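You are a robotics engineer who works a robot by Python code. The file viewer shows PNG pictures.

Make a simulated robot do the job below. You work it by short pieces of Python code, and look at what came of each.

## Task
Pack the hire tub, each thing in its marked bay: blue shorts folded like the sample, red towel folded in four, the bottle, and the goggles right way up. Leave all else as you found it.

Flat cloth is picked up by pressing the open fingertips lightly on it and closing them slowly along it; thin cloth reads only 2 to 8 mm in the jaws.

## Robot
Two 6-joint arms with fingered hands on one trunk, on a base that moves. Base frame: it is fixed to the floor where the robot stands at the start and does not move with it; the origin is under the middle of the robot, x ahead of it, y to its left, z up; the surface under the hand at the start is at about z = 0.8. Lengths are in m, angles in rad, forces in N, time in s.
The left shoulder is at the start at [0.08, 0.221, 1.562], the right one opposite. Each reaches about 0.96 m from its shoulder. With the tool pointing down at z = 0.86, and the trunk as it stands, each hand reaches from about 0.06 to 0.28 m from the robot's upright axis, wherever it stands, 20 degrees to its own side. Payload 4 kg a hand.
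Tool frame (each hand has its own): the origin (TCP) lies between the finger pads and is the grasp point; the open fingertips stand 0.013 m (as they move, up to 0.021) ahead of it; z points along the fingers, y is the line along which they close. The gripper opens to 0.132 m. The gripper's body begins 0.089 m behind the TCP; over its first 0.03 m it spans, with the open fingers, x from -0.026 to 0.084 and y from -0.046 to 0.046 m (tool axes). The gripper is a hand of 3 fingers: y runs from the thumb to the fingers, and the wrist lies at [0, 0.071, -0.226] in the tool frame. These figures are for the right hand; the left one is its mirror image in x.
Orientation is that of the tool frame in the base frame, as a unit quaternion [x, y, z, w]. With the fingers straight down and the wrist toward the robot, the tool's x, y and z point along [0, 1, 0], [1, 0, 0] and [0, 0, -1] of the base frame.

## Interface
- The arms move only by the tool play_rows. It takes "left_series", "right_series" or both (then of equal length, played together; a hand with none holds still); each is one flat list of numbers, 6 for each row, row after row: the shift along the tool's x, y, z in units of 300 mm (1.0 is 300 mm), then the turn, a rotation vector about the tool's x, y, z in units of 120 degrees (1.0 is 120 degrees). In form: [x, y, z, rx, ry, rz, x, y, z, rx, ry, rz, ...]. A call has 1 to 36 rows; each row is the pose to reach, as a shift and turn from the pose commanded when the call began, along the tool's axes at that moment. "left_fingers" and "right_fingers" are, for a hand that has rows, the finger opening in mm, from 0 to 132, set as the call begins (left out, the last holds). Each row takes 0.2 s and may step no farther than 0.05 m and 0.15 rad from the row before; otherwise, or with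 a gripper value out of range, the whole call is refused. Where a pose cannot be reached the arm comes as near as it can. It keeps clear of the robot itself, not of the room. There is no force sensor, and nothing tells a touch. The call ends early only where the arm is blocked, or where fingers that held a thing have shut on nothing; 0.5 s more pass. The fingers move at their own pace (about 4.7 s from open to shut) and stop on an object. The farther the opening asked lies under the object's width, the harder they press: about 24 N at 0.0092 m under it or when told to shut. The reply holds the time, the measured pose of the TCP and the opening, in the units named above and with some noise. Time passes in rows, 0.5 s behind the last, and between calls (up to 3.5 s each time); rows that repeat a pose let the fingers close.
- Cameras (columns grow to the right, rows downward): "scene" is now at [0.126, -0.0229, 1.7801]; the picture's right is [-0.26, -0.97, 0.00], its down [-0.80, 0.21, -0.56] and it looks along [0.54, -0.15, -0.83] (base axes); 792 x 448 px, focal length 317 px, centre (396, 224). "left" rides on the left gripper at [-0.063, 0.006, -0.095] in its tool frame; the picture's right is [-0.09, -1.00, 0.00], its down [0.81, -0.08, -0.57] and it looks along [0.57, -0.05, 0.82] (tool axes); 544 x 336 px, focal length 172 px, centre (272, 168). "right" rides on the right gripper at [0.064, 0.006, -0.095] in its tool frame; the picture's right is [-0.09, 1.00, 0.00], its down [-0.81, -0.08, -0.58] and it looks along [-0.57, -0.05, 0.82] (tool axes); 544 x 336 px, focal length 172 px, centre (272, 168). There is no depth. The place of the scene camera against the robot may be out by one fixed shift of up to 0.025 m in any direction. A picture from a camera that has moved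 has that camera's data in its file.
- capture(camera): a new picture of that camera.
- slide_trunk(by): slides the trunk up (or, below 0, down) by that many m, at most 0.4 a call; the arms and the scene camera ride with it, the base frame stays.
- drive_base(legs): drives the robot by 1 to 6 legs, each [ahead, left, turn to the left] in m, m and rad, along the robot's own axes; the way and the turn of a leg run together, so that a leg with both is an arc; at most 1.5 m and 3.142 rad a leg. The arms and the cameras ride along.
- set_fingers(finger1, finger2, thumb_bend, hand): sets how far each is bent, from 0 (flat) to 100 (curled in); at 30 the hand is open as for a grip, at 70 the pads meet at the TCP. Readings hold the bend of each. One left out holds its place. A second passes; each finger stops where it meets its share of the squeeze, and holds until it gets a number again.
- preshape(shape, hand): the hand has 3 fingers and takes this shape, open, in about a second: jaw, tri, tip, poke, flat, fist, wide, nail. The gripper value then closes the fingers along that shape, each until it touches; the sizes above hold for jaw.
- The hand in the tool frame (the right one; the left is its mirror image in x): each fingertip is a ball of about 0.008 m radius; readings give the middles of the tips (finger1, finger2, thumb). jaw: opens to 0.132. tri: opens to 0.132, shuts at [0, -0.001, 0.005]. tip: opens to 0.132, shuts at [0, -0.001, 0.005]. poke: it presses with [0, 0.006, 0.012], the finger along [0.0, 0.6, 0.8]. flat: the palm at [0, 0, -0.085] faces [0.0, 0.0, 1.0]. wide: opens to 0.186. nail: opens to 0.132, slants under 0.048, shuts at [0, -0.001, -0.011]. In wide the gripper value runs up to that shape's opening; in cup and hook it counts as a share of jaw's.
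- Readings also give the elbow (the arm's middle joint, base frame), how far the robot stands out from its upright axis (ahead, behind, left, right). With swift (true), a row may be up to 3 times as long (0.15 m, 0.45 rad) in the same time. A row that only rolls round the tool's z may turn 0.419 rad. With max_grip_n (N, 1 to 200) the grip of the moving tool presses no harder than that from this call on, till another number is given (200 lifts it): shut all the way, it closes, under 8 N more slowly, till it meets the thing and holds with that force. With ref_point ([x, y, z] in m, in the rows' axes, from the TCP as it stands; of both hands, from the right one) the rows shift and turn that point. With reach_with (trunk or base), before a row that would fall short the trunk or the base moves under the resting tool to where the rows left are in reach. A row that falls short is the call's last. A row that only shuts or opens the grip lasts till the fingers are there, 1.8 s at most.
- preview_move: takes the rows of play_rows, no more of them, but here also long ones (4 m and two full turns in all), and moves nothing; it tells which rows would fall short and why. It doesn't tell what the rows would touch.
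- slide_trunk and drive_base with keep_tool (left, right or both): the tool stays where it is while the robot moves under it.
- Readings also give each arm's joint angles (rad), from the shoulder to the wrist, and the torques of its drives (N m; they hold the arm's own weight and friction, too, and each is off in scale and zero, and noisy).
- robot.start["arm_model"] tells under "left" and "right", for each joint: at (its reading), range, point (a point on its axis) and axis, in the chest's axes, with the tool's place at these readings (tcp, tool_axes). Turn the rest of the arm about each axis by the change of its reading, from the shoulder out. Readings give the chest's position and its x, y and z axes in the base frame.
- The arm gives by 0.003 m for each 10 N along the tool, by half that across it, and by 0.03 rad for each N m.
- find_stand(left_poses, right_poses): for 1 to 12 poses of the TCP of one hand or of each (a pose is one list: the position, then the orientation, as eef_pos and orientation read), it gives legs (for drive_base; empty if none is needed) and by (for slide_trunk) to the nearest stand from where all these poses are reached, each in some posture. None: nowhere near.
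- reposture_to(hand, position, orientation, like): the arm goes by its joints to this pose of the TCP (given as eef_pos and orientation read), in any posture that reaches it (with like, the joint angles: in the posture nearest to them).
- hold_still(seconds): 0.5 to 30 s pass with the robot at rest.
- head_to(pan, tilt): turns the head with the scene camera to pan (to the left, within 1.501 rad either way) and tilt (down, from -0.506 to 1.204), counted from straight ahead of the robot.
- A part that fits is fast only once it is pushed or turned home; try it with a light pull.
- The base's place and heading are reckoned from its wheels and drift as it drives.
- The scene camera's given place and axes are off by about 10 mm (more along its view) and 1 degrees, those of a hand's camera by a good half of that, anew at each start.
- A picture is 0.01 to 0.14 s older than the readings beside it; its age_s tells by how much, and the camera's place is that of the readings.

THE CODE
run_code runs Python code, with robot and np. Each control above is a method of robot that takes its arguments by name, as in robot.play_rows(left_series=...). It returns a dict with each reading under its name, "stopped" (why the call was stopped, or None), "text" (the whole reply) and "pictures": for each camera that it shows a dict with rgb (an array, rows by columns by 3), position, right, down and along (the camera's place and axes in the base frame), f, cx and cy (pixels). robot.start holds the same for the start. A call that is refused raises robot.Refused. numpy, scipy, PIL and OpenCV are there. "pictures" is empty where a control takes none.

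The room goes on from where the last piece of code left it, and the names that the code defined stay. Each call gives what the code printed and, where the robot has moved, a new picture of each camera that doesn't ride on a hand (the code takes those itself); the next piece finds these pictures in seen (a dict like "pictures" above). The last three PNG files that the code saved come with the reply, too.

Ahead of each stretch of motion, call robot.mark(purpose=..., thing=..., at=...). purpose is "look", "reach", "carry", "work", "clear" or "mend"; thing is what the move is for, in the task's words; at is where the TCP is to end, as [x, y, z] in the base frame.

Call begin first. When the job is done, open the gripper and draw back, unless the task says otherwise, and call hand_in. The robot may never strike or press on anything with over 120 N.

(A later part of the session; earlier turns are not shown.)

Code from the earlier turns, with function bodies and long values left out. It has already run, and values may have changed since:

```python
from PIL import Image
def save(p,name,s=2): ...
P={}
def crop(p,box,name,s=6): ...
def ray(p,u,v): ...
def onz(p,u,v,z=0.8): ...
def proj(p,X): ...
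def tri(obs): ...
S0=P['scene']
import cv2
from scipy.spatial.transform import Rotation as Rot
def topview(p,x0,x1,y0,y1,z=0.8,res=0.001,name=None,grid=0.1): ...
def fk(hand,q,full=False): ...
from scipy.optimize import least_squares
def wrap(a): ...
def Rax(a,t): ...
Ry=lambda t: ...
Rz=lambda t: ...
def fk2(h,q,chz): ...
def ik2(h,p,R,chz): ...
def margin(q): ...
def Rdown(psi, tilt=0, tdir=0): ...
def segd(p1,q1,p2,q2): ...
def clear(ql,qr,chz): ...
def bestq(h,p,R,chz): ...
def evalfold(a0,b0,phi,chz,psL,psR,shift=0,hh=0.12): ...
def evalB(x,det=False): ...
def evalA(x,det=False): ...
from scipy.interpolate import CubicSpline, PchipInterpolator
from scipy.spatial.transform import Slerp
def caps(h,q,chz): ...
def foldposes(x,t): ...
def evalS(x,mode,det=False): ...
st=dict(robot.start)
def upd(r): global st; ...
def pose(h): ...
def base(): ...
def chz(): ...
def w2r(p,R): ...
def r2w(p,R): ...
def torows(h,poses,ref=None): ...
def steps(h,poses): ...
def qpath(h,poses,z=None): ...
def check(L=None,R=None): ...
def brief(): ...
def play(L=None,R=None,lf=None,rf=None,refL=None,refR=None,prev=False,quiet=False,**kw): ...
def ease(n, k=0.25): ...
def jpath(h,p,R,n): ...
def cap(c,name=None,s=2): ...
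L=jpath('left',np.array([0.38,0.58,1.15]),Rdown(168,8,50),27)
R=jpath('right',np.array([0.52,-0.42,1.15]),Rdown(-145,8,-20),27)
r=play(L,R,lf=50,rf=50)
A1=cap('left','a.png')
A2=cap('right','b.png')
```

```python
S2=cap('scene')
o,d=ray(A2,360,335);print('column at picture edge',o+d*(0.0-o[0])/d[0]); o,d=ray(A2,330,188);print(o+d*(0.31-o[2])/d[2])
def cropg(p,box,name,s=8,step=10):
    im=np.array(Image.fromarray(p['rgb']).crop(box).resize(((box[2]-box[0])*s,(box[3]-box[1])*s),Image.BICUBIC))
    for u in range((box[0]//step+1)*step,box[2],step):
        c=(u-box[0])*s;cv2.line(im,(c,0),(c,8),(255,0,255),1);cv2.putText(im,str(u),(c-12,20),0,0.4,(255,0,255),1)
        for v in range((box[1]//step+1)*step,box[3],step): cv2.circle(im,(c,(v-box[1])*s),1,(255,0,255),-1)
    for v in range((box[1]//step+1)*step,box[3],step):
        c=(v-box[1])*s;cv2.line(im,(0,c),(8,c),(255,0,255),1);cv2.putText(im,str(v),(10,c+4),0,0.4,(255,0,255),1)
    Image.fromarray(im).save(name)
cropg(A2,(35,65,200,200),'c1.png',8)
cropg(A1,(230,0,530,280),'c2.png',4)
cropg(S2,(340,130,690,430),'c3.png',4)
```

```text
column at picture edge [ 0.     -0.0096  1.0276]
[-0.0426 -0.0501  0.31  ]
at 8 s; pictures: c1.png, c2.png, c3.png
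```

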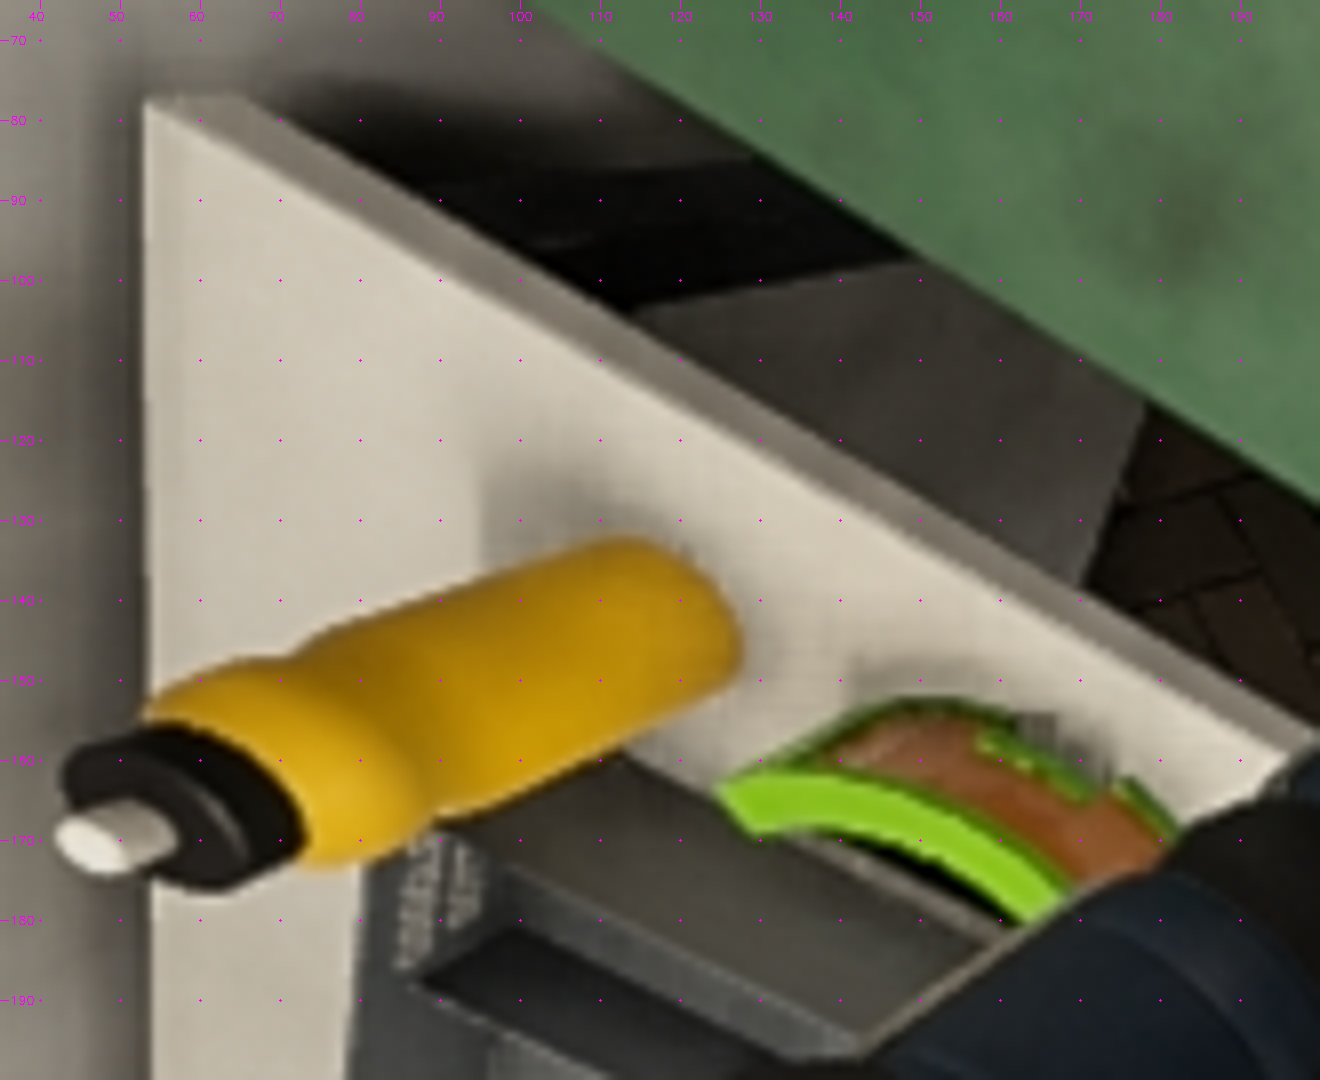

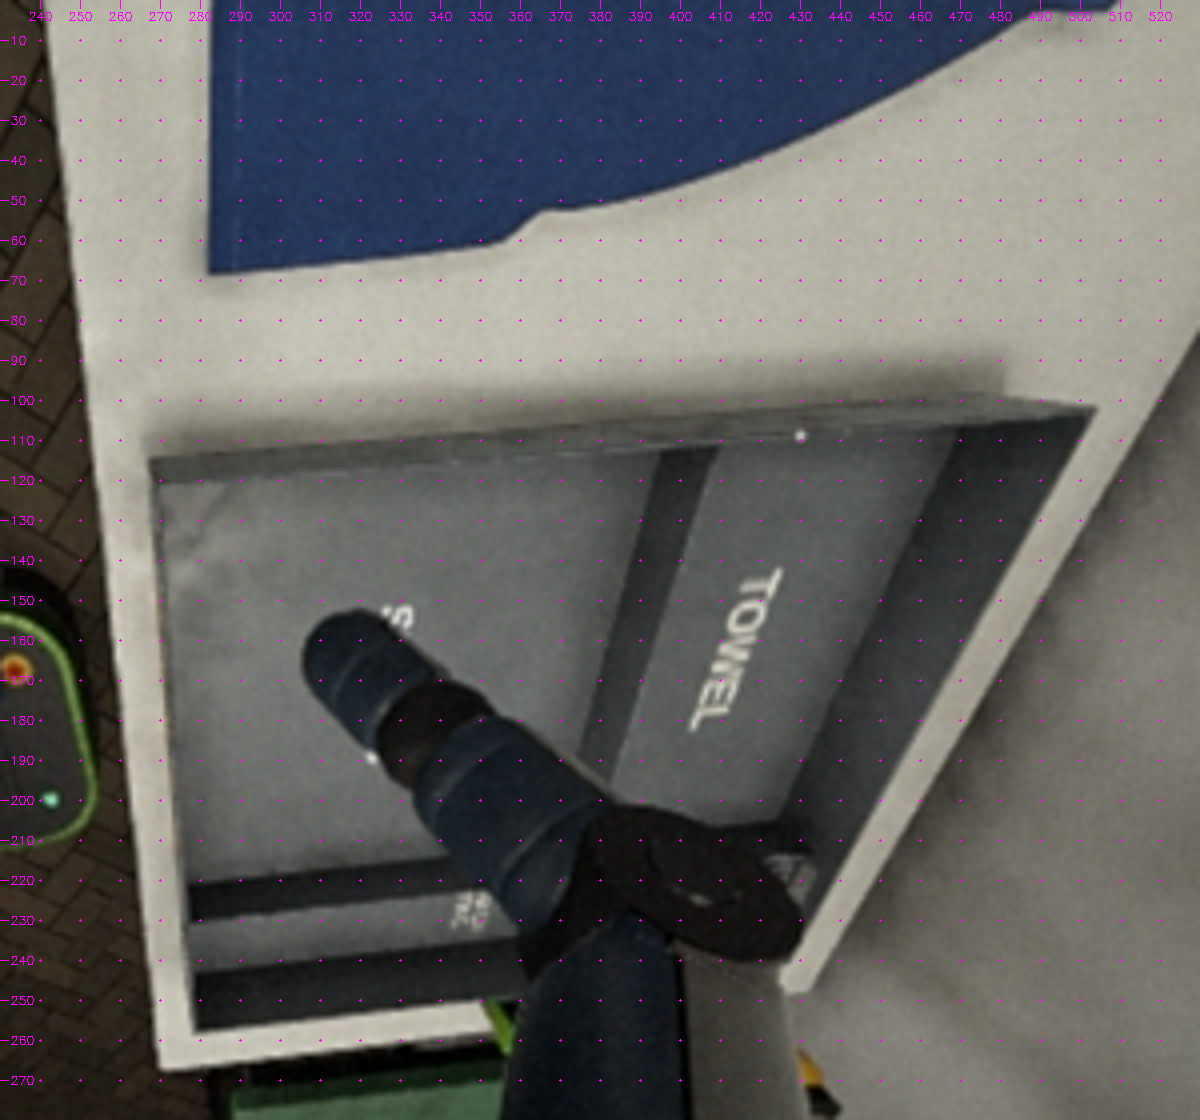

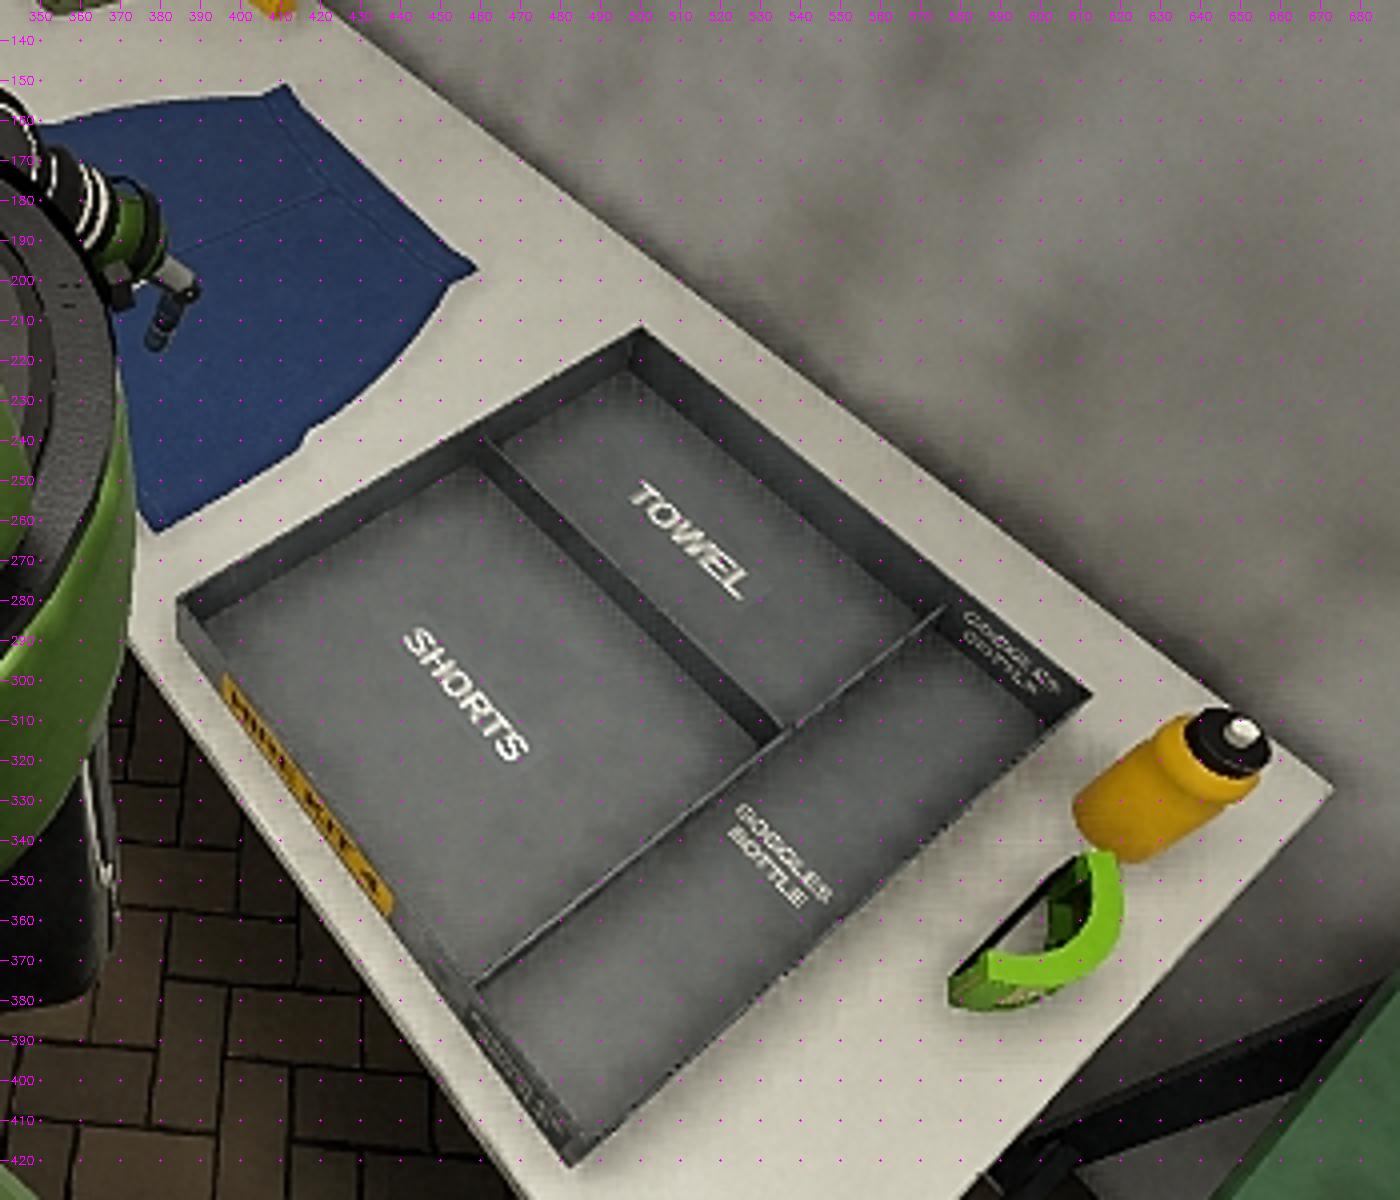

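```python
PL,PR=P['left'],P['right']
OBS=[] # (camname, pic, feature, u, v, sigma)
def add(c,p,d,sg=0.7):
    for k,(u,v) in d.items(): OBS.append((c,p,k,u,v,sg))
add('scene',S2,dict(hemR=(379,263.3),waistR=(459.3,197.3),waistL=(411.5,150.8),rFL=(500,211.5),rFR=(613.3,303.3),rNL=(383.7,280.3),rNR=(482.5,422),tFR=(673.3,327),btop=(650.7,312.7),Lth1=(378.8,215.3)))
add('scene',S0,dict(tNR=(402,345),tFR=(367.3,166),rFL=(193,207),rFR=(330,187.3),rNL=(162,374.5),rNR=(347.5,343.5),waistR=(144.5,232),waistL=(26,244),btop=(346.8,171.8),lamp=(417.5,411.5),estop=(354,432),gNL=(428,312)))
add('left',A1,dict(hemR=(282,68.6),waistR=(509,2),rFL=(504.5,102.3),rNL=(267.5,121),rNR=(278.5,258),tNR=(270,267),tFR=(431.7,247.7),lamp=(242.6,200),estop=(233.5,167.5)))
add('right',A2,dict(tFR=(52.8,77.5),tNR=(286,212.5),btop=(46.5,171),rFL=(74.5,248.5),lamp=(312.7,159.5),estop=(289.5,188.7),gNL=(279,178.5),pen=(250,95.5),scr=(219,75.5)))
add('left',PL,dict(hemR=(268,127.3),rNL=(324,63)))
add('right',PR,dict(gNL=(75,28.5),lamp=(139.5,22),pen=(259,143),scr=(310,141)))
KN={}
def tips(h,s=None):
    s=s or st;p=np.array(s[h+'_eef_pos']);R=Rot.from_quat(s[h+'_orientation']).as_matrix();return [p+R@np.array(t) for t in s[h+'_fingertips']]
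tl,tr=tips('left'),tips('right')
KN.update(Lf1=tl[0],Lf2=tl[1],Lth1=tl[2],Rf1=tr[0],Rf2=tr[1],Rth1=tr[2])
for k in KN: print(k,proj(A1 if k[0]=='L' else A2,KN[k]))
print(proj(S2,KN['Lth1']))
cropg(A1,(180,115,350,215),'c1.png',8);cropg(A2,(190,105,360,205),'c2.png',8)
```

```text
Lf1 [221.4368 140.9168]
Lf2 [225.4104 170.014 ]
Lth1 [319.9515 166.0005]
Rf1 [323.2143 140.2397]
Rf2 [319.6506 169.3202]
Rth1 [226.4811 164.481 ]
[375.136  220.6325]
at 8 s; pictures: c1.png, c2.png
```

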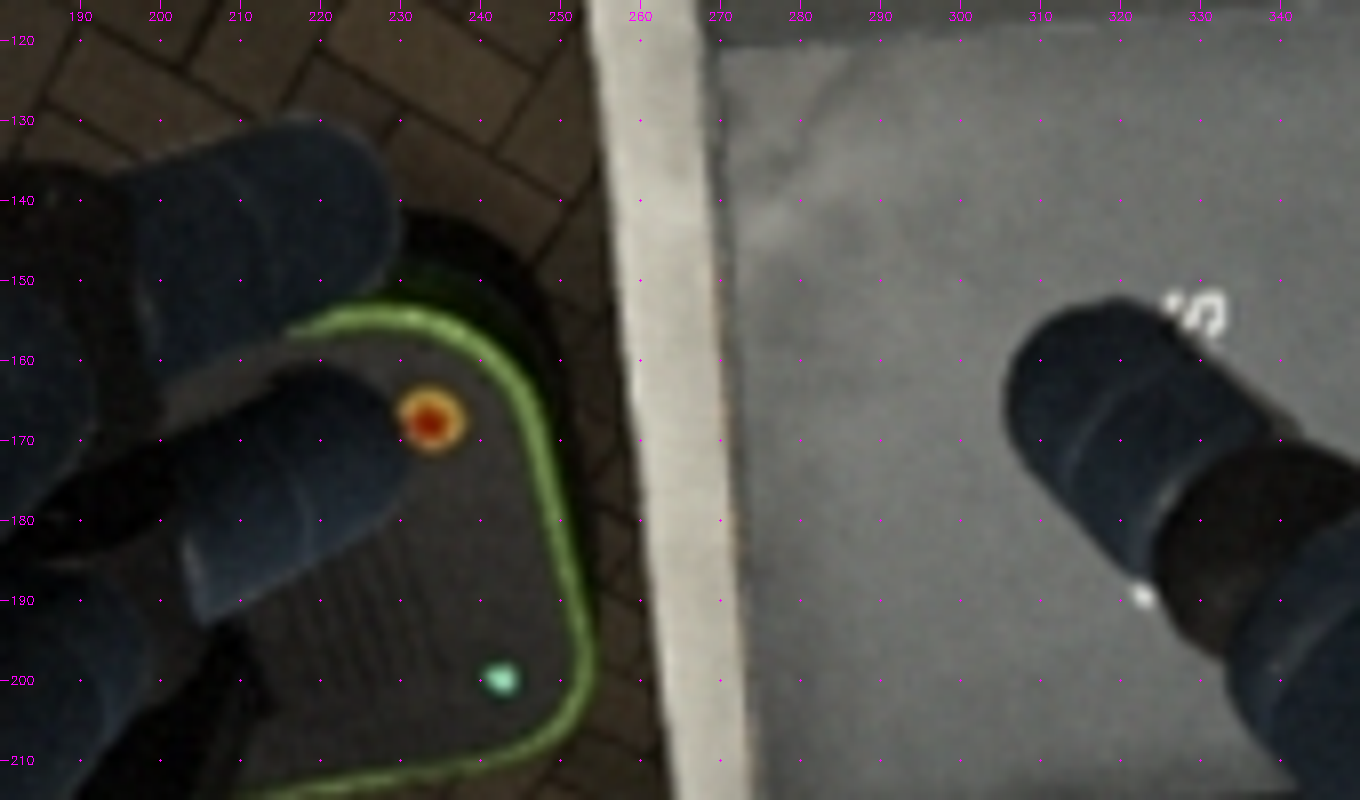

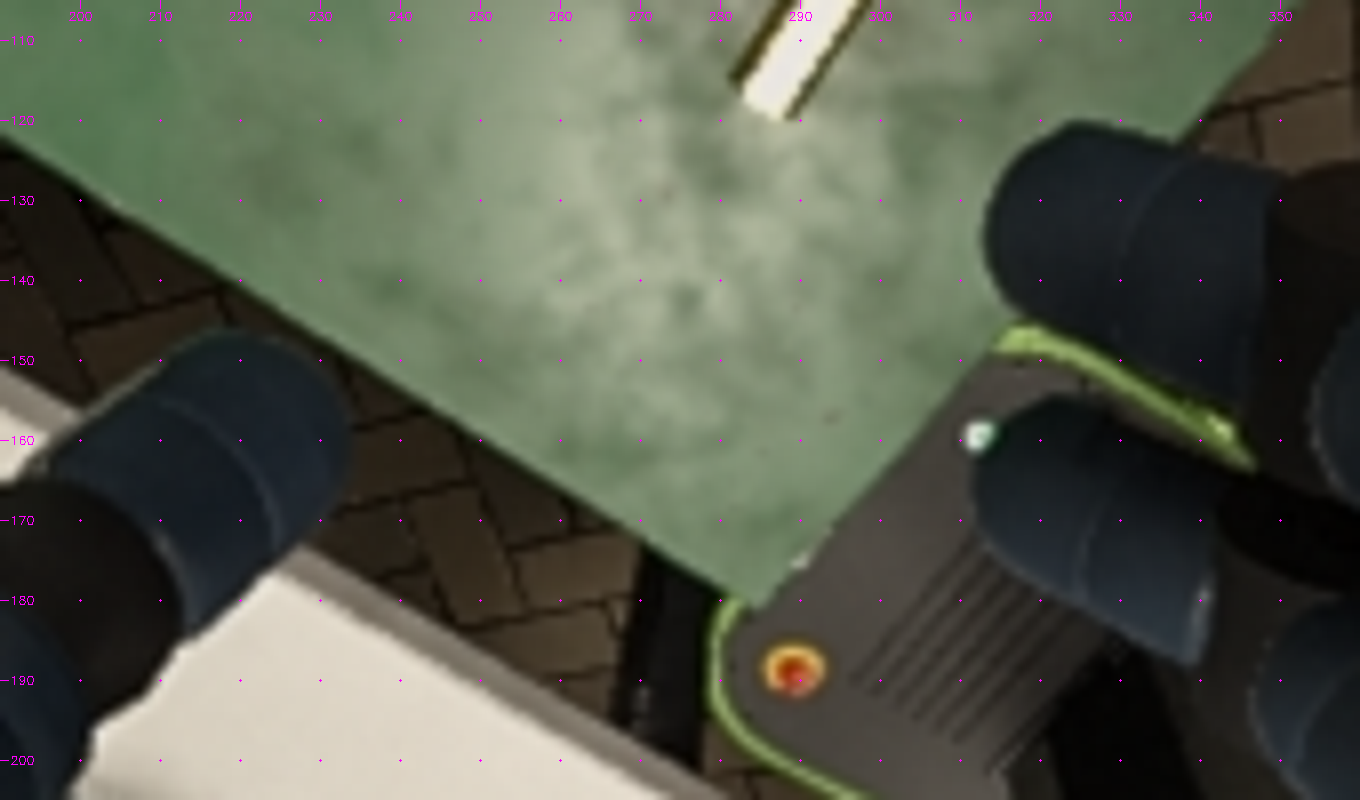

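```python
OBS=[o for o in OBS if not (o[2]=='gNL' and o[1] is A2)]
add('right',A2,dict(gNL=(284.5,181.5)))
add('left',A1,dict(Lf1=(217,142),Lf2=(221,171.3),Lth1=(317.5,164.5)),1.5)
add('right',A2,dict(Rf1=(326,133.5),Rf2=(322.5,166),Rth1=(221.5,158.5)),1.5)
CAL={c:np.zeros(6) for c in ['scene','left','right']};CAL['shift']=np.zeros(3)
def fix(c,p,cal=None):
    cal=cal or CAL;x=cal[c];M=np.array([p['right'],p['down'],p['along']]).T
    M2=M@Rot.from_rotvec(x[3:]).as_matrix();q=dict(p);q['position']=p['position']+M@x[:3]
    if c=='scene': q['position']=q['position']+Rz(p.get('hd',0))@cal['shift']
    q['right'],q['down'],q['along']=M2.T;return q
ONT={'hemR':0.002,'waistR':0.002,'waistL':0.002,'tFR':0,'tNR':0};RIM=['rFL','rFR','rNL','rNR']
def BA(verbose=True):
    global CAL,FT,ZT,ZR
    names=sorted({o[2] for o in OBS}-set(KN));X0=[]
    for n in names:
        ob=[(o[1],o[3],o[4]) for o in OBS if o[2]==n]
        X0+=list(tri(ob)[0] if len(ob)>1 and n not in ONT else onz(*ob[0]))
    def un(x):
        cal=dict(scene=x[:6],left=x[6:12],right=x[12:18],shift=x[18:21]);F_=dict(zip(names,x[23:].reshape(-1,3)));F_.update(KN);return cal,x[21],x[22],F_
    def res(x):
        cal,zt,zr,F_=un(x);r=[]
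        for c,p,k,u,v,sg in OBS: r+=list((proj(fix(c,p,cal),F_[k])-[u,v])/sg)
        r+=list(cal['scene']/[.007,.007,.012,.012,.012,.012])+list(cal['shift']/0.012)
        for c in ['left','right']: r+=list(cal[c]/[.004,.004,.007,.007,.007,.007])
        r+=[(F_[k][2]-zt-d)/0.001 for k,d in ONT.items() if k in F_]+[(F_[k][2]-zr)/0.001 for k in RIM]
        return np.array(r)
    s=least_squares(res,np.r_[np.zeros(21),0.8,0.87,X0],loss='soft_l1',f_scale=1.5)
    CAL,ZT,ZR,FT=un(s.x);sd=np.sqrt(np.diag(np.linalg.inv(s.jac.T@s.jac)))
    if verbose:
        print(CAL,'table',ZT,'+-',sd[21],'rim',ZR,sd[22]);print(sd[:21])
        for n in names:print(n,FT[n])
        for c,p,k,u,v,sg in OBS:
            e=proj(fix(c,p),FT[k])-[u,v]
            if np.abs(e).max()>1.2:print('res',c,k,e)
BA()
```

```text
{'scene': array([-0.003 , -0.001 , -0.0058, -0.0106,  0.0003, -0.0038]), 'left': array([ 0.002 , -0.0009,  0.0007, -0.0034,  0.0037,  0.001 ]), 'right': array([ 0.0009,  0.0027,  0.0085, -0.0017, -0.0024, -0.0042]), 'shift': array([-0.0126, -0.0068,  0.0054])} table 0.8015453948758255 +- 0.002659373841531665 rim 0.8656163347880785 0.002312906137665988
[0.0027 0.0051 0.0065 0.003  0.0026 0.0022 0.0007 0.0008 0.0014 0.0027
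 0.0023 0.0031 0.0007 0.0007 0.0015 0.002  0.0022 0.0027 0.0017 0.0023
 0.0079]
btop [ 0.8776 -0.0574  0.9771]
estop [0.1534 0.1314 0.2635]
gNL [ 0.3907 -0.2095  0.8008]
hemR [0.4416 0.6357 0.8036]
lamp [ 0.1564 -0.1352  0.2656]
pen [ 0.5901 -0.3764  0.8075]
rFL [0.9528 0.5019 0.8661]
rFR [0.9217 0.0137 0.8656]
rNL [0.3922 0.5381 0.8655]
rNR [0.3466 0.0506 0.8653]
scr [ 0.6725 -0.3786  0.8102]
tFR [ 1.0529 -0.1533  0.8014]
tNR [ 0.3167 -0.1031  0.8012]
waistL [0.9873 1.0975 0.8036]
waistR [0.9358 0.6989 0.8038]
res left rNR [-4.398   0.3051]
res left Lth1 [-0.8922  2.1453]
at 8 s; pictures: none, as the robot has not moved
```

```python
def leg(frm,to):
    th=wrap(to[2]-frm[2]);d=(Rz(-frm[2])@np.array([to[0]-frm[0],to[1]-frm[1],0]))[:2]
    if abs(th)>1e-3:
        A=np.array([[np.sin(th),-(1-np.cos(th))],[1-np.cos(th),np.sin(th)]])/th;d=np.linalg.solve(A,d)
    return [float(d[0]),float(d[1]),float(th)]
def cap(c,name=None,s=2):
    r=robot.capture(camera=c);p=dict(r['pictures'][c]);p['hd']=st['robot x, y, heading'][2];p['raw']=dict(p)
    if name: save(p,name,s)
    return fix(c,p)
robot.mark(purpose="reach",thing="blue shorts",at=[0.38,1.42,1.15])
b=st['robot x, y, heading'];mid=[0.02,0.35,b[2]]
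lg=[leg(b,mid),leg(mid,[0.155,0.76,0.255])];print(lg)
r=upd(robot.drive_base(legs=lg));brief()
r=upd(robot.head_to(pan=0.15,tilt=0.88))
S3=cap('scene','s.png')
topview(S3,0.3,1.3,0.5,1.9,z=0.803,name='t1.png')
```

```text
[[0.021149307975968545, 0.34973812599163057, 0.0], [0.18711643814328416, 0.3902583877796477, 0.2519999999999998]]
left [0.3829 1.4254 1.1513] psi -178.5 z [ 0.064  0.126 -0.99 ] w 0.0502 q [1.038, 0.183, 0.0, 2.014, 0.695, -1.742, 2.131] tq [0.52, 11.81, -0.88, 4.83, 0.35, 0.48, 0.0]
right [0.7593 0.4888 1.1505] psi -130.8 z [ 0.136 -0.017 -0.991] w 0.0498 q [0.583, 0.211, 0.0, 1.972, 0.675, -1.702, 2.168] tq [-1.62, 12.2, -0.12, 7.79, 0.02, 0.8, -0.05]
t 13.8 base [0.1571, 0.7725, 0.249] chz 1.5621 stopped None
at 15 s; pictures: scene, s.png, t1.png
```

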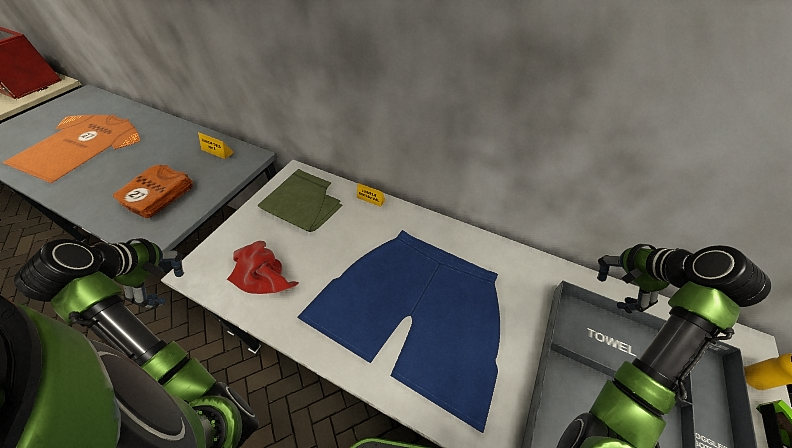

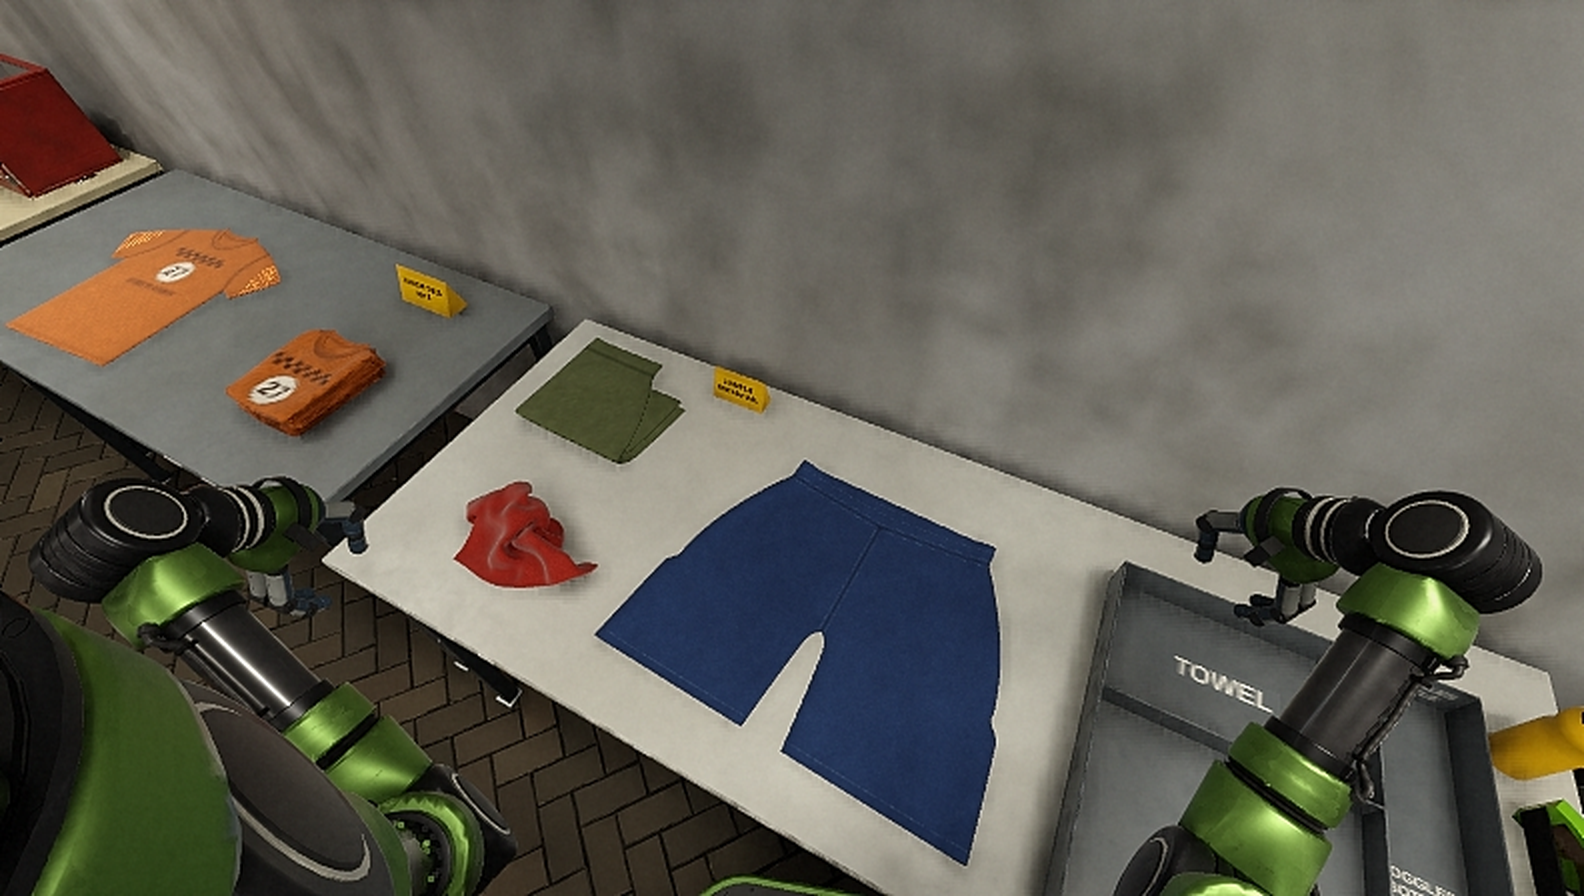

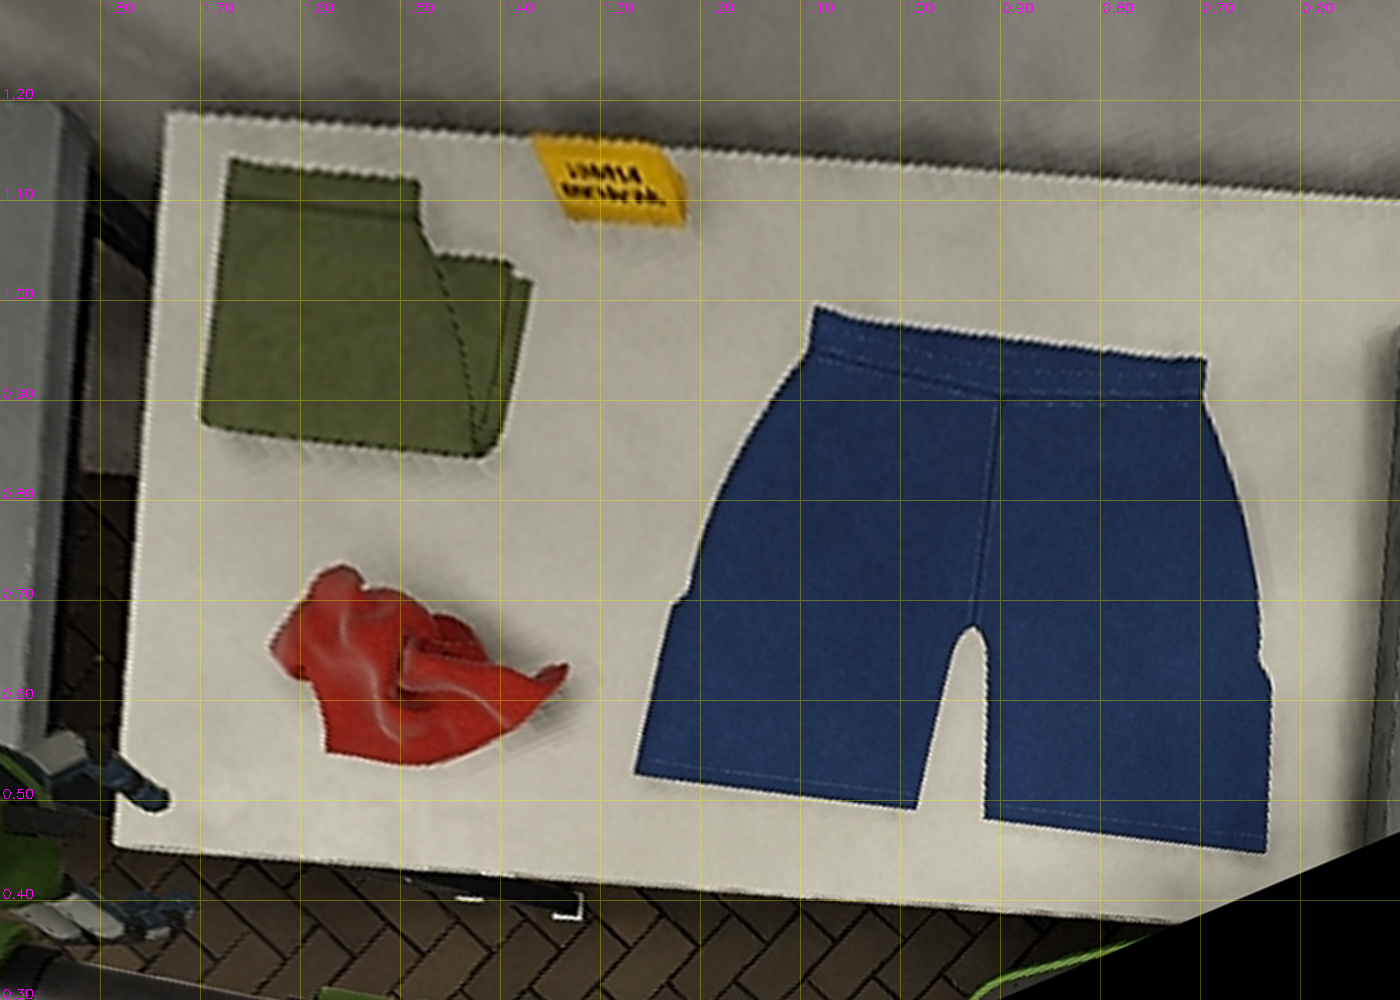

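```python
def stack(c,n=12):
    ps=[cap(c) for _ in range(n)];p=dict(ps[0]);p['rgb']=np.mean([q['rgb'].astype(float) for q in ps],0).round().astype(np.uint8);return p
S3=stack('scene')
crop(S3,(250,160,395,240),'c1.png',10)
cropg(S3,(285,220,515,440),'c2.png',5)
crop(S3,(215,230,310,305),'c3.png',12)
```

```text
at 15 s; pictures: c1.png, c2.png, c3.png
```

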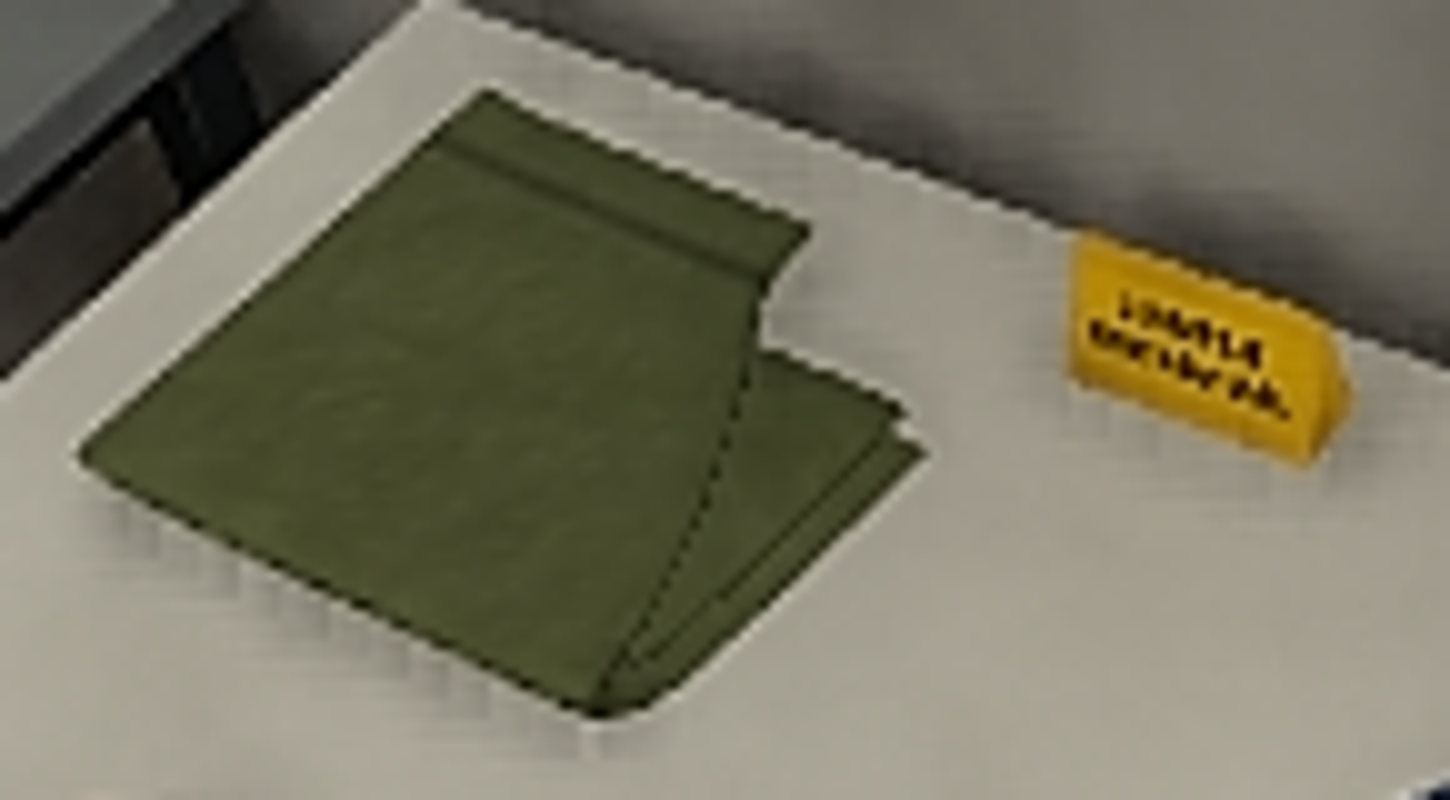

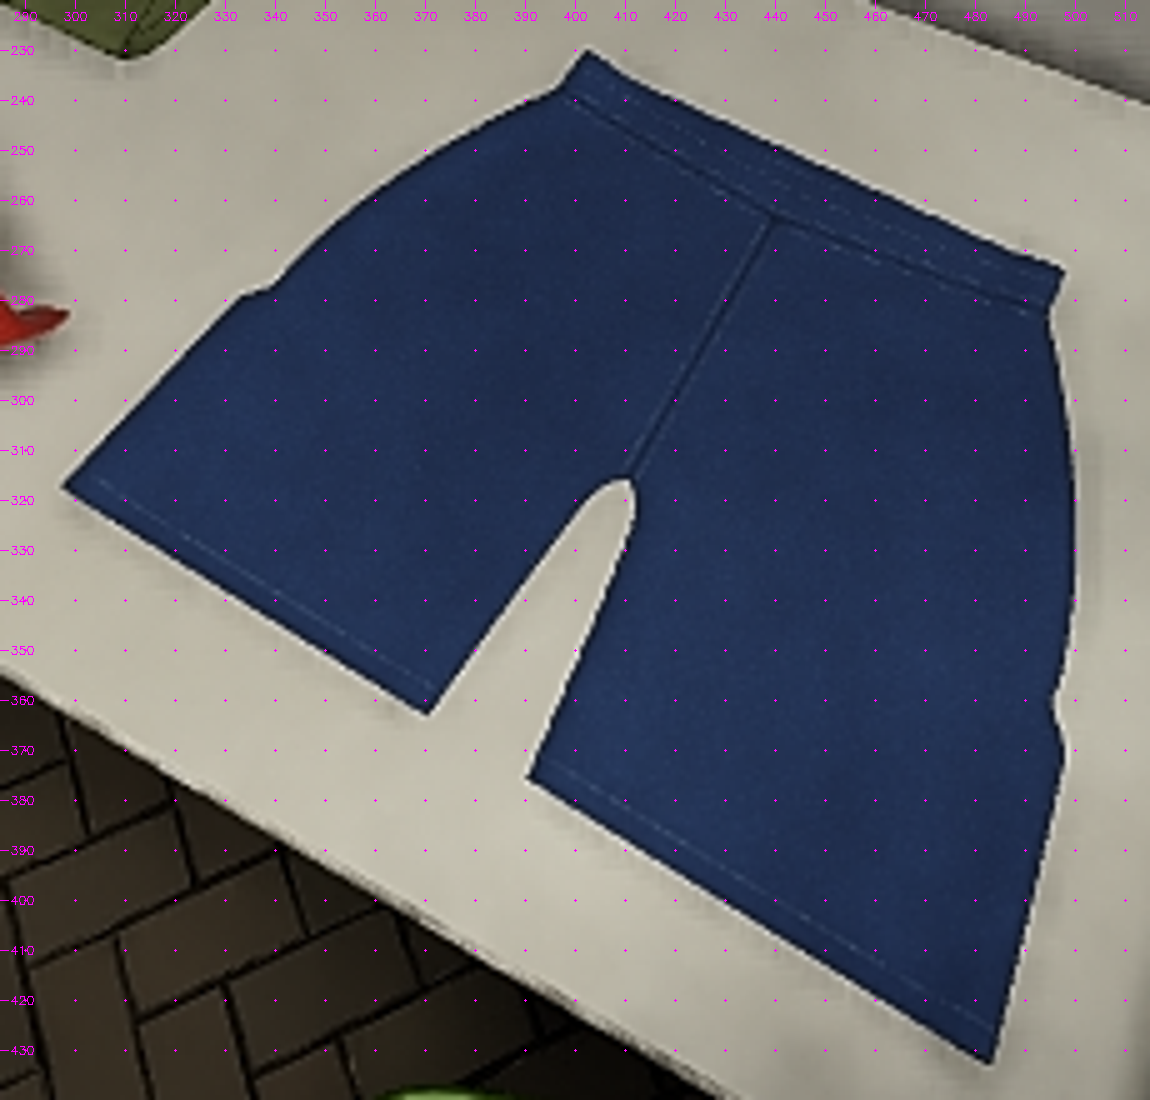

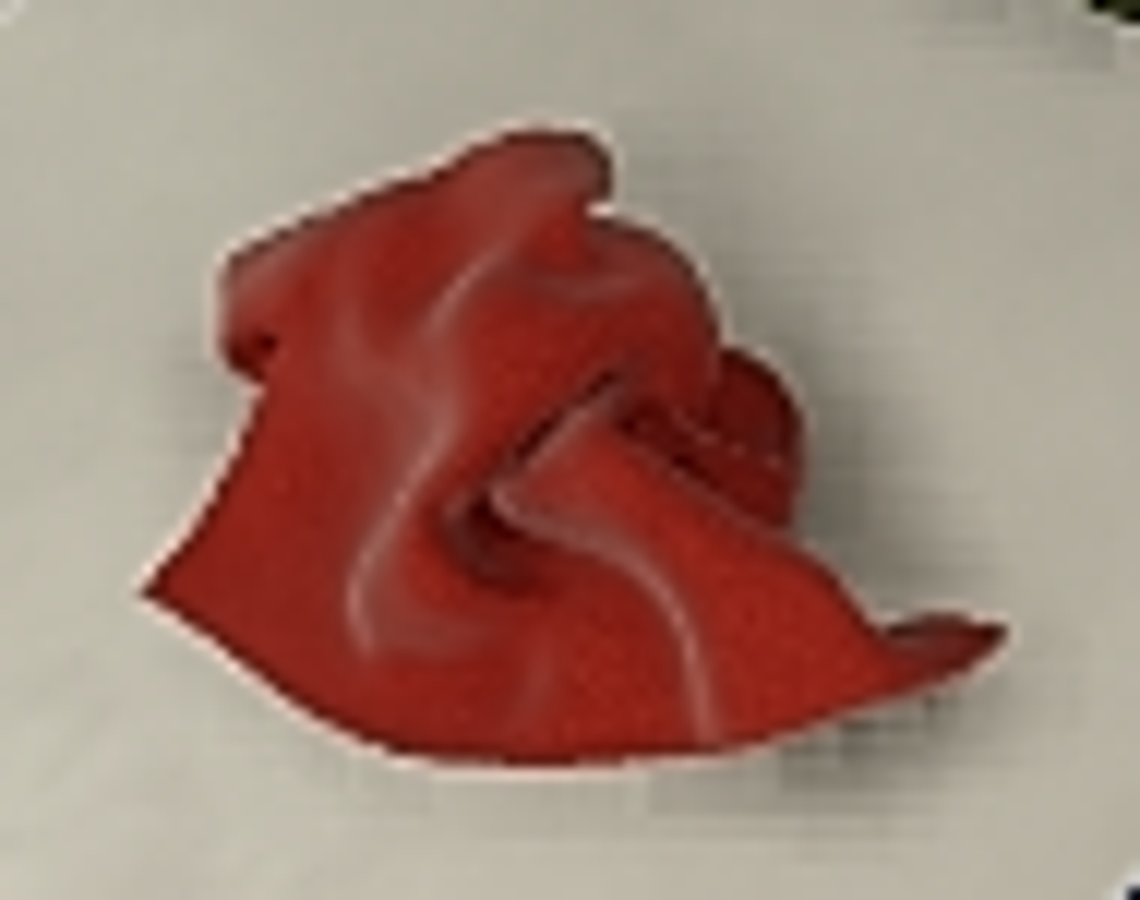

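```python
ZT=0.8015
C={k:onz(S3,u,v,ZT+0.002) for k,(u,v) in dict(hemL=(297.2,317.3),hemLi=(370.2,363),hemRi=(390,375.6),hemR=(483.3,433),waistL=(402.4,229.8),waistR=(498,274),crotch=(409.5,315.5)).items()}
for k in C:print(k,C[k])
bv=(C['hemL']-C['hemR'])+(C['waistL']-C['waistR']);bv/=np.linalg.norm(bv);av=np.cross(bv,[0,0,1]);O=(C['hemL']+C['hemR'])/2;O[2]=0
ang=np.degrees(np.arctan2(av[1],av[0]));print(ang,O)
def ab(p): return np.array([(p-O)@av,(p-O)@bv,p[2]])
def AB(a,b,z): return O+a*av+b*bv+np.array([0,0,z])
for k in C:print(k,ab(C[k]))
print('robot',ab(base()[0]))
for k,(u,v) in dict(wl=(298.7,168.8),wr=(331.3,182),fl=(257.8,205.5),fr=(309.5,230.5),h2=(340.8,201),h1=(343,205.2)).items():print('sample',k,onz(S3,u,v,ZT+0.012))
for z in [1.38,1.40,1.42]:
    rb=ab(base()[0]);print(z,evalS([rb[0],rb[1],np.degrees(st['robot x, y, heading'][2])-ang,z,105,-102,30,15],'B',True))
```

```text
hemL [0.5265 1.2663 0.8035]
hemLi [0.4907 0.9856 0.8035]
hemRi [0.4815 0.9173 0.8035]
hemR [0.4476 0.6347 0.8035]
waistL [0.9946 1.0852 0.8035]
waistR [0.9413 0.6942 0.8035]
crotch [0.6738 0.9308 0.8035]
-7.36897073369625 [0.4871 0.9505 0.    ]
hemL [-0.0014  0.3183  0.8035]
hemLi [-0.0009  0.0353  0.8035]
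hemRi [-0.0013 -0.0336  0.8035]
hemR [ 0.0014 -0.3183  0.8035]
waistL [0.4861 0.1987 0.8035]
waistR [ 0.4833 -0.1959  0.8035]
crotch [0.1877 0.0045 0.8035]
robot [-0.3044 -0.2189  0.    ]
sample wl [1.1336 1.6607 0.8135]
sample wr [1.1153 1.4769 0.8135]
sample fl [0.8722 1.689  0.8135]
sample fr [0.8427 1.4176 0.8135]
sample h2 [1.0296 1.3813 0.8135]
sample h1 [1.012  1.3611 0.8135]
0.053 [-1.01  0.07  0.    1.7   0.44 -1.23  2.44] [ 0.14  0.73  0.    0.71  0.68 -1.18  1.84]
0.057 [-0.73 -0.06  0.    1.98  0.78 -1.36  2.27] [ 0.09  0.69  0.    0.93  0.59 -1.28  1.98]
0.116 [-0.33 -0.05  0.    2.19  1.2  -1.66  2.29] [ 0.04  0.69  0.    1.07  0.51 -1.36  2.08]
0.116 [-0.33 -0.05  0.    2.19  1.2  -1.66  2.29] [ 0.04  0.69  0.    1.07  0.51 -1.36  2.08]
0.203 [-0.09 -0.1   0.    1.93  1.25 -1.76  1.92] [-0.02  0.69  0.    0.93  0.44 -1.18  2.04]
0.274 [ 0.1  -0.03  0.    1.63  1.2  -1.87  1.63] [-0.07  0.73  0.    0.7   0.39 -0.96  2.01]
1.38 -0.054077104818029464
0.075 [-1.01  0.07  0.    1.65  0.45 -1.18  2.41] [ 0.14  0.76  0.    0.58  0.7  -1.11  1.77]
0.071 [-0.73 -0.07  0.    1.93  0.79 -1.32  2.23] [ 0.09  0.69  0.    0.86  0.6  -1.23  1.94]
0.124 [-0.33 -0.07  0.    2.15  1.19 -1.64  2.23] [ 0.04  0.69  0.    1.02  0.51 -1.31  2.05]
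0.124 [-0.33 -0.07  0.    2.15  1.19 -1.64  2.23] [ 0.04  0.69  0.    1.02  0.51 -1.31  2.05]
0.208 [-0.09 -0.1   0.    1.88  1.24 -1.74  1.87] [-0.02  0.7   0.    0.86  0.45 -1.13  2.01]
0.28 [ 0.1  -0.02  0.    1.56  1.19 -1.84  1.57] [-0.07  0.77  0.    0.58  0.41 -0.88  1.96]
1.4 -0.07171499750206684
0.113 [-1.01  0.07  0.    1.59  0.46 -1.12  2.38] [ 0.14  0.85  0.    0.35  0.76 -1.    1.66]
0.087 [-0.73 -0.08  0.    1.88  0.81 -1.28  2.19] [ 0.09  0.71  0.    0.77  0.61 -1.17  1.9 ]
0.134 [-0.33 -0.09  0.    2.11  1.19 -1.62  2.17] [ 0.04  0.69  0.    0.96  0.52 -1.26  2.02]
0.134 [-0.33 -0.09  0.    2.11  1.19 -1.62  2.17] [ 0.04  0.69  0.    0.96  0.52 -1.26  2.02]
0.216 [-0.09 -0.11  0.    1.83  1.23 -1.72  1.81] [-0.02  0.71  0.    0.78  0.47 -1.06  1.98]
0.28 [ 0.1  -0.01  0.    1.49  1.17 -1.82  1.51] [-0.07  0.85  0.    0.35  0.47 -0.75  1.88]
1.42 0.0009262227086789894
at 15 s; pictures: none, as the robot has not moved
```

```python
def spl(h,wps,n=None,v=0.035,w=0.12,start=None,k=0.25):
    # smooth path through waypoints [(p,R)], timed by arc length
    pts=[start or pose(h)]+list(wps);Pp=np.array([p for p,_ in pts]);Rs=Rot.from_matrix(np.array([R for _,R in pts]))
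    d=np.maximum(np.linalg.norm(np.diff(Pp,axis=0),axis=1)/v,(Rs[:-1].inv()*Rs[1:]).magnitude()/w)+1e-4
    t=np.r_[0,np.cumsum(d)];f=PchipInterpolator(t,Pp) if len(pts)>2 else (lambda s:Pp[0]+(Pp[1]-Pp[0])*s/t[-1]);sl=Slerp(t,Rs)
    n=n or max(2,int(np.ceil(t[-1]*1.25)))
    return [(f(s),sl(min(s,t[-1])).as_matrix()) for s in ease(n,k)*t[-1]]
def both(Lw,Rw,n=None,**kw):
    n=n or max(len(spl('left',Lw,**kw)),len(spl('right',Rw,**kw)));return spl('left',Lw,n,**kw),spl('right',Rw,n,**kw)
def RS(psi,tilt=0,tdir=0): return Rdown(psi+ang,tilt,tdir+ang)
robot.mark(purpose="reach",thing="blue shorts",at=[float(v) for v in AB(0.028,-0.278,0.85)])
upd(robot.slide_trunk(by=-0.162));brief()
L,R=both([(AB(0.08,0.15,0.96),RS(140)),(AB(0.04,-0.2,0.89),RS(105)),(AB(0.028,-0.278,0.85),RS(100))],[(AB(0.42,-0.25,0.93),RS(-108)),(AB(0.458,-0.159,0.85),RS(-100))])
check(L,R);_=play(L,R,prev=True)
```

```text
left [0.3834 1.4262 0.99  ] psi -178.5 z [ 0.064  0.127 -0.99 ] w 0.0502 q [1.038, 0.187, 0.0, 2.016, 0.695, -1.744, 2.133] tq [0.17, 12.26, -0.83, 4.75, 0.37, 0.44, 0.01]
right [0.7601 0.4894 0.9893] psi -130.8 z [ 0.136 -0.017 -0.991] w 0.0498 q [0.583, 0.213, 0.0, 1.974, 0.675, -1.703, 2.171] tq [-0.9, 12.2, -0.08, 7.61, 0.16, 0.81, -0.1]
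t 17.7 base [0.1571, 0.7724, 0.249] chz 1.3996 stopped None
left n 31 step [0.034 0.07 ] min margin 0.22 at 13 max dq 0.09 end q [-0.98  0.05  0.    1.78  0.49 -1.33  2.35]
right n 31 step [0.013 0.019] min margin 0.30 at 0 max dq 0.06 end q [ 0.11  0.74  0.    0.73  0.67 -1.21  1.86]
clearance 0.050 at 27
every row is in reach
left fingertips at the last pose, as now bent (base frame): [[0.489, 0.704, 0.844], [0.465, 0.703, 0.844], [0.48, 0.637, 0.845]]
right fingertips at the last pose, as now bent (base frame): [[0.922, 0.699, 0.845], [0.899, 0.707, 0.845], [0.93, 0.766, 0.846]]
at 18 s; pictures: scene
```

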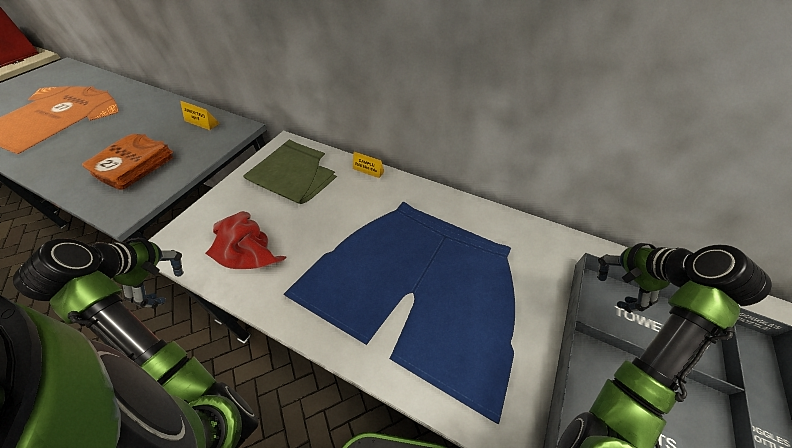

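```python
S4=stack('scene',6)
L,R=both([(AB(0.08,0.15,0.93),RS(138)),(AB(0.04,-0.17,0.865),RS(106)),(AB(0.028,-0.278,0.84),RS(100))],[(AB(0.42,-0.25,0.935),RS(-108)),(AB(0.458,-0.159,0.84),RS(-100))],n=27)
check(L,R)
play(L,R)
B1=cap('left');B2=cap('right');S5=cap('scene')
print(st['left_fingertips'],st['right_fingertips'],L[-1][0],R[-1][0])
def marks(p,pts,name,s=3,box=None):
    box=box or (0,0,p['rgb'].shape[1],p['rgb'].shape[0])
    im=np.array(Image.fromarray(p['rgb']).crop(box).resize(((box[2]-box[0])*s,(box[3]-box[1])*s),Image.BICUBIC))
    for X in pts:
        u,v=(proj(p,X)-box[:2])*s;cv2.drawMarker(im,(int(u),int(v)),(255,255,0),0,9,1)
    for u in range((box[0]//20+1)*20,box[2],20): cv2.putText(im,str(u),((u-box[0])*s-12,12),0,0.38,(255,0,255),1)
    for v in range((box[1]//20+1)*20,box[3],20):
        cv2.putText(im,str(v),(2,(v-box[1])*s+4),0,0.38,(255,0,255),1)
        for u in range((box[0]//20+1)*20,box[2],20): cv2.circle(im,((u-box[0])*s,(v-box[1])*s),1,(255,0,255),-1)
    Image.fromarray(im).save(name)
dn=lambda h:[np.r_[t[:2],ZT+0.002] for t in tips(h)]
marks(B1,list(C.values())+dn('left'),'a.png');marks(B2,list(C.values())+dn('right'),'b.png')
```

```text
left n 27 step [0.039 0.082] min margin 0.26 at 2 max dq 0.10 end q [-0.98  0.04  0.    1.75  0.5  -1.3   2.33]
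right n 27 step [0.015 0.022] min margin 0.30 at 0 max dq 0.08 end q [ 0.11  0.75  0.    0.68  0.68 -1.18  1.83]
clearance 0.061 at 26
left [0.4795 0.6708 0.839 ] psi 92.7 z [ 0.    -0.006 -1.   ] w 0.0502 q [-0.976, 0.038, 0.0, 1.756, 0.497, -1.292, 2.334] tq [1.21, 9.97, -0.99, 5.41, 0.4, 0.27, -0.01]
right [0.9207 0.734  0.8397] psi -107.6 z [-0.004  0.003 -1.   ] w 0.0498 q [0.099, 0.749, 0.0, 0.688, 0.679, -1.18, 1.838] tq [-2.04, 20.95, -0.04, 8.68, 0.04, 0.37, -0.04]
t 24.3 base [0.1571, 0.7724, 0.249] chz 1.4001 stopped None
[[-0.0113, 0.0335, 0.0054], [0.0116, 0.0324, 0.0054], [0.0007, -0.0333, 0.0035]] [[0.0118, 0.0331, 0.0049], [-0.0114, 0.0324, 0.0053], [-0.0001, -0.0328, 0.004]] [0.4792 0.6712 0.84  ] [0.9209 0.734  0.84  ]
at 24 s; pictures: scene, a.png, b.png
```

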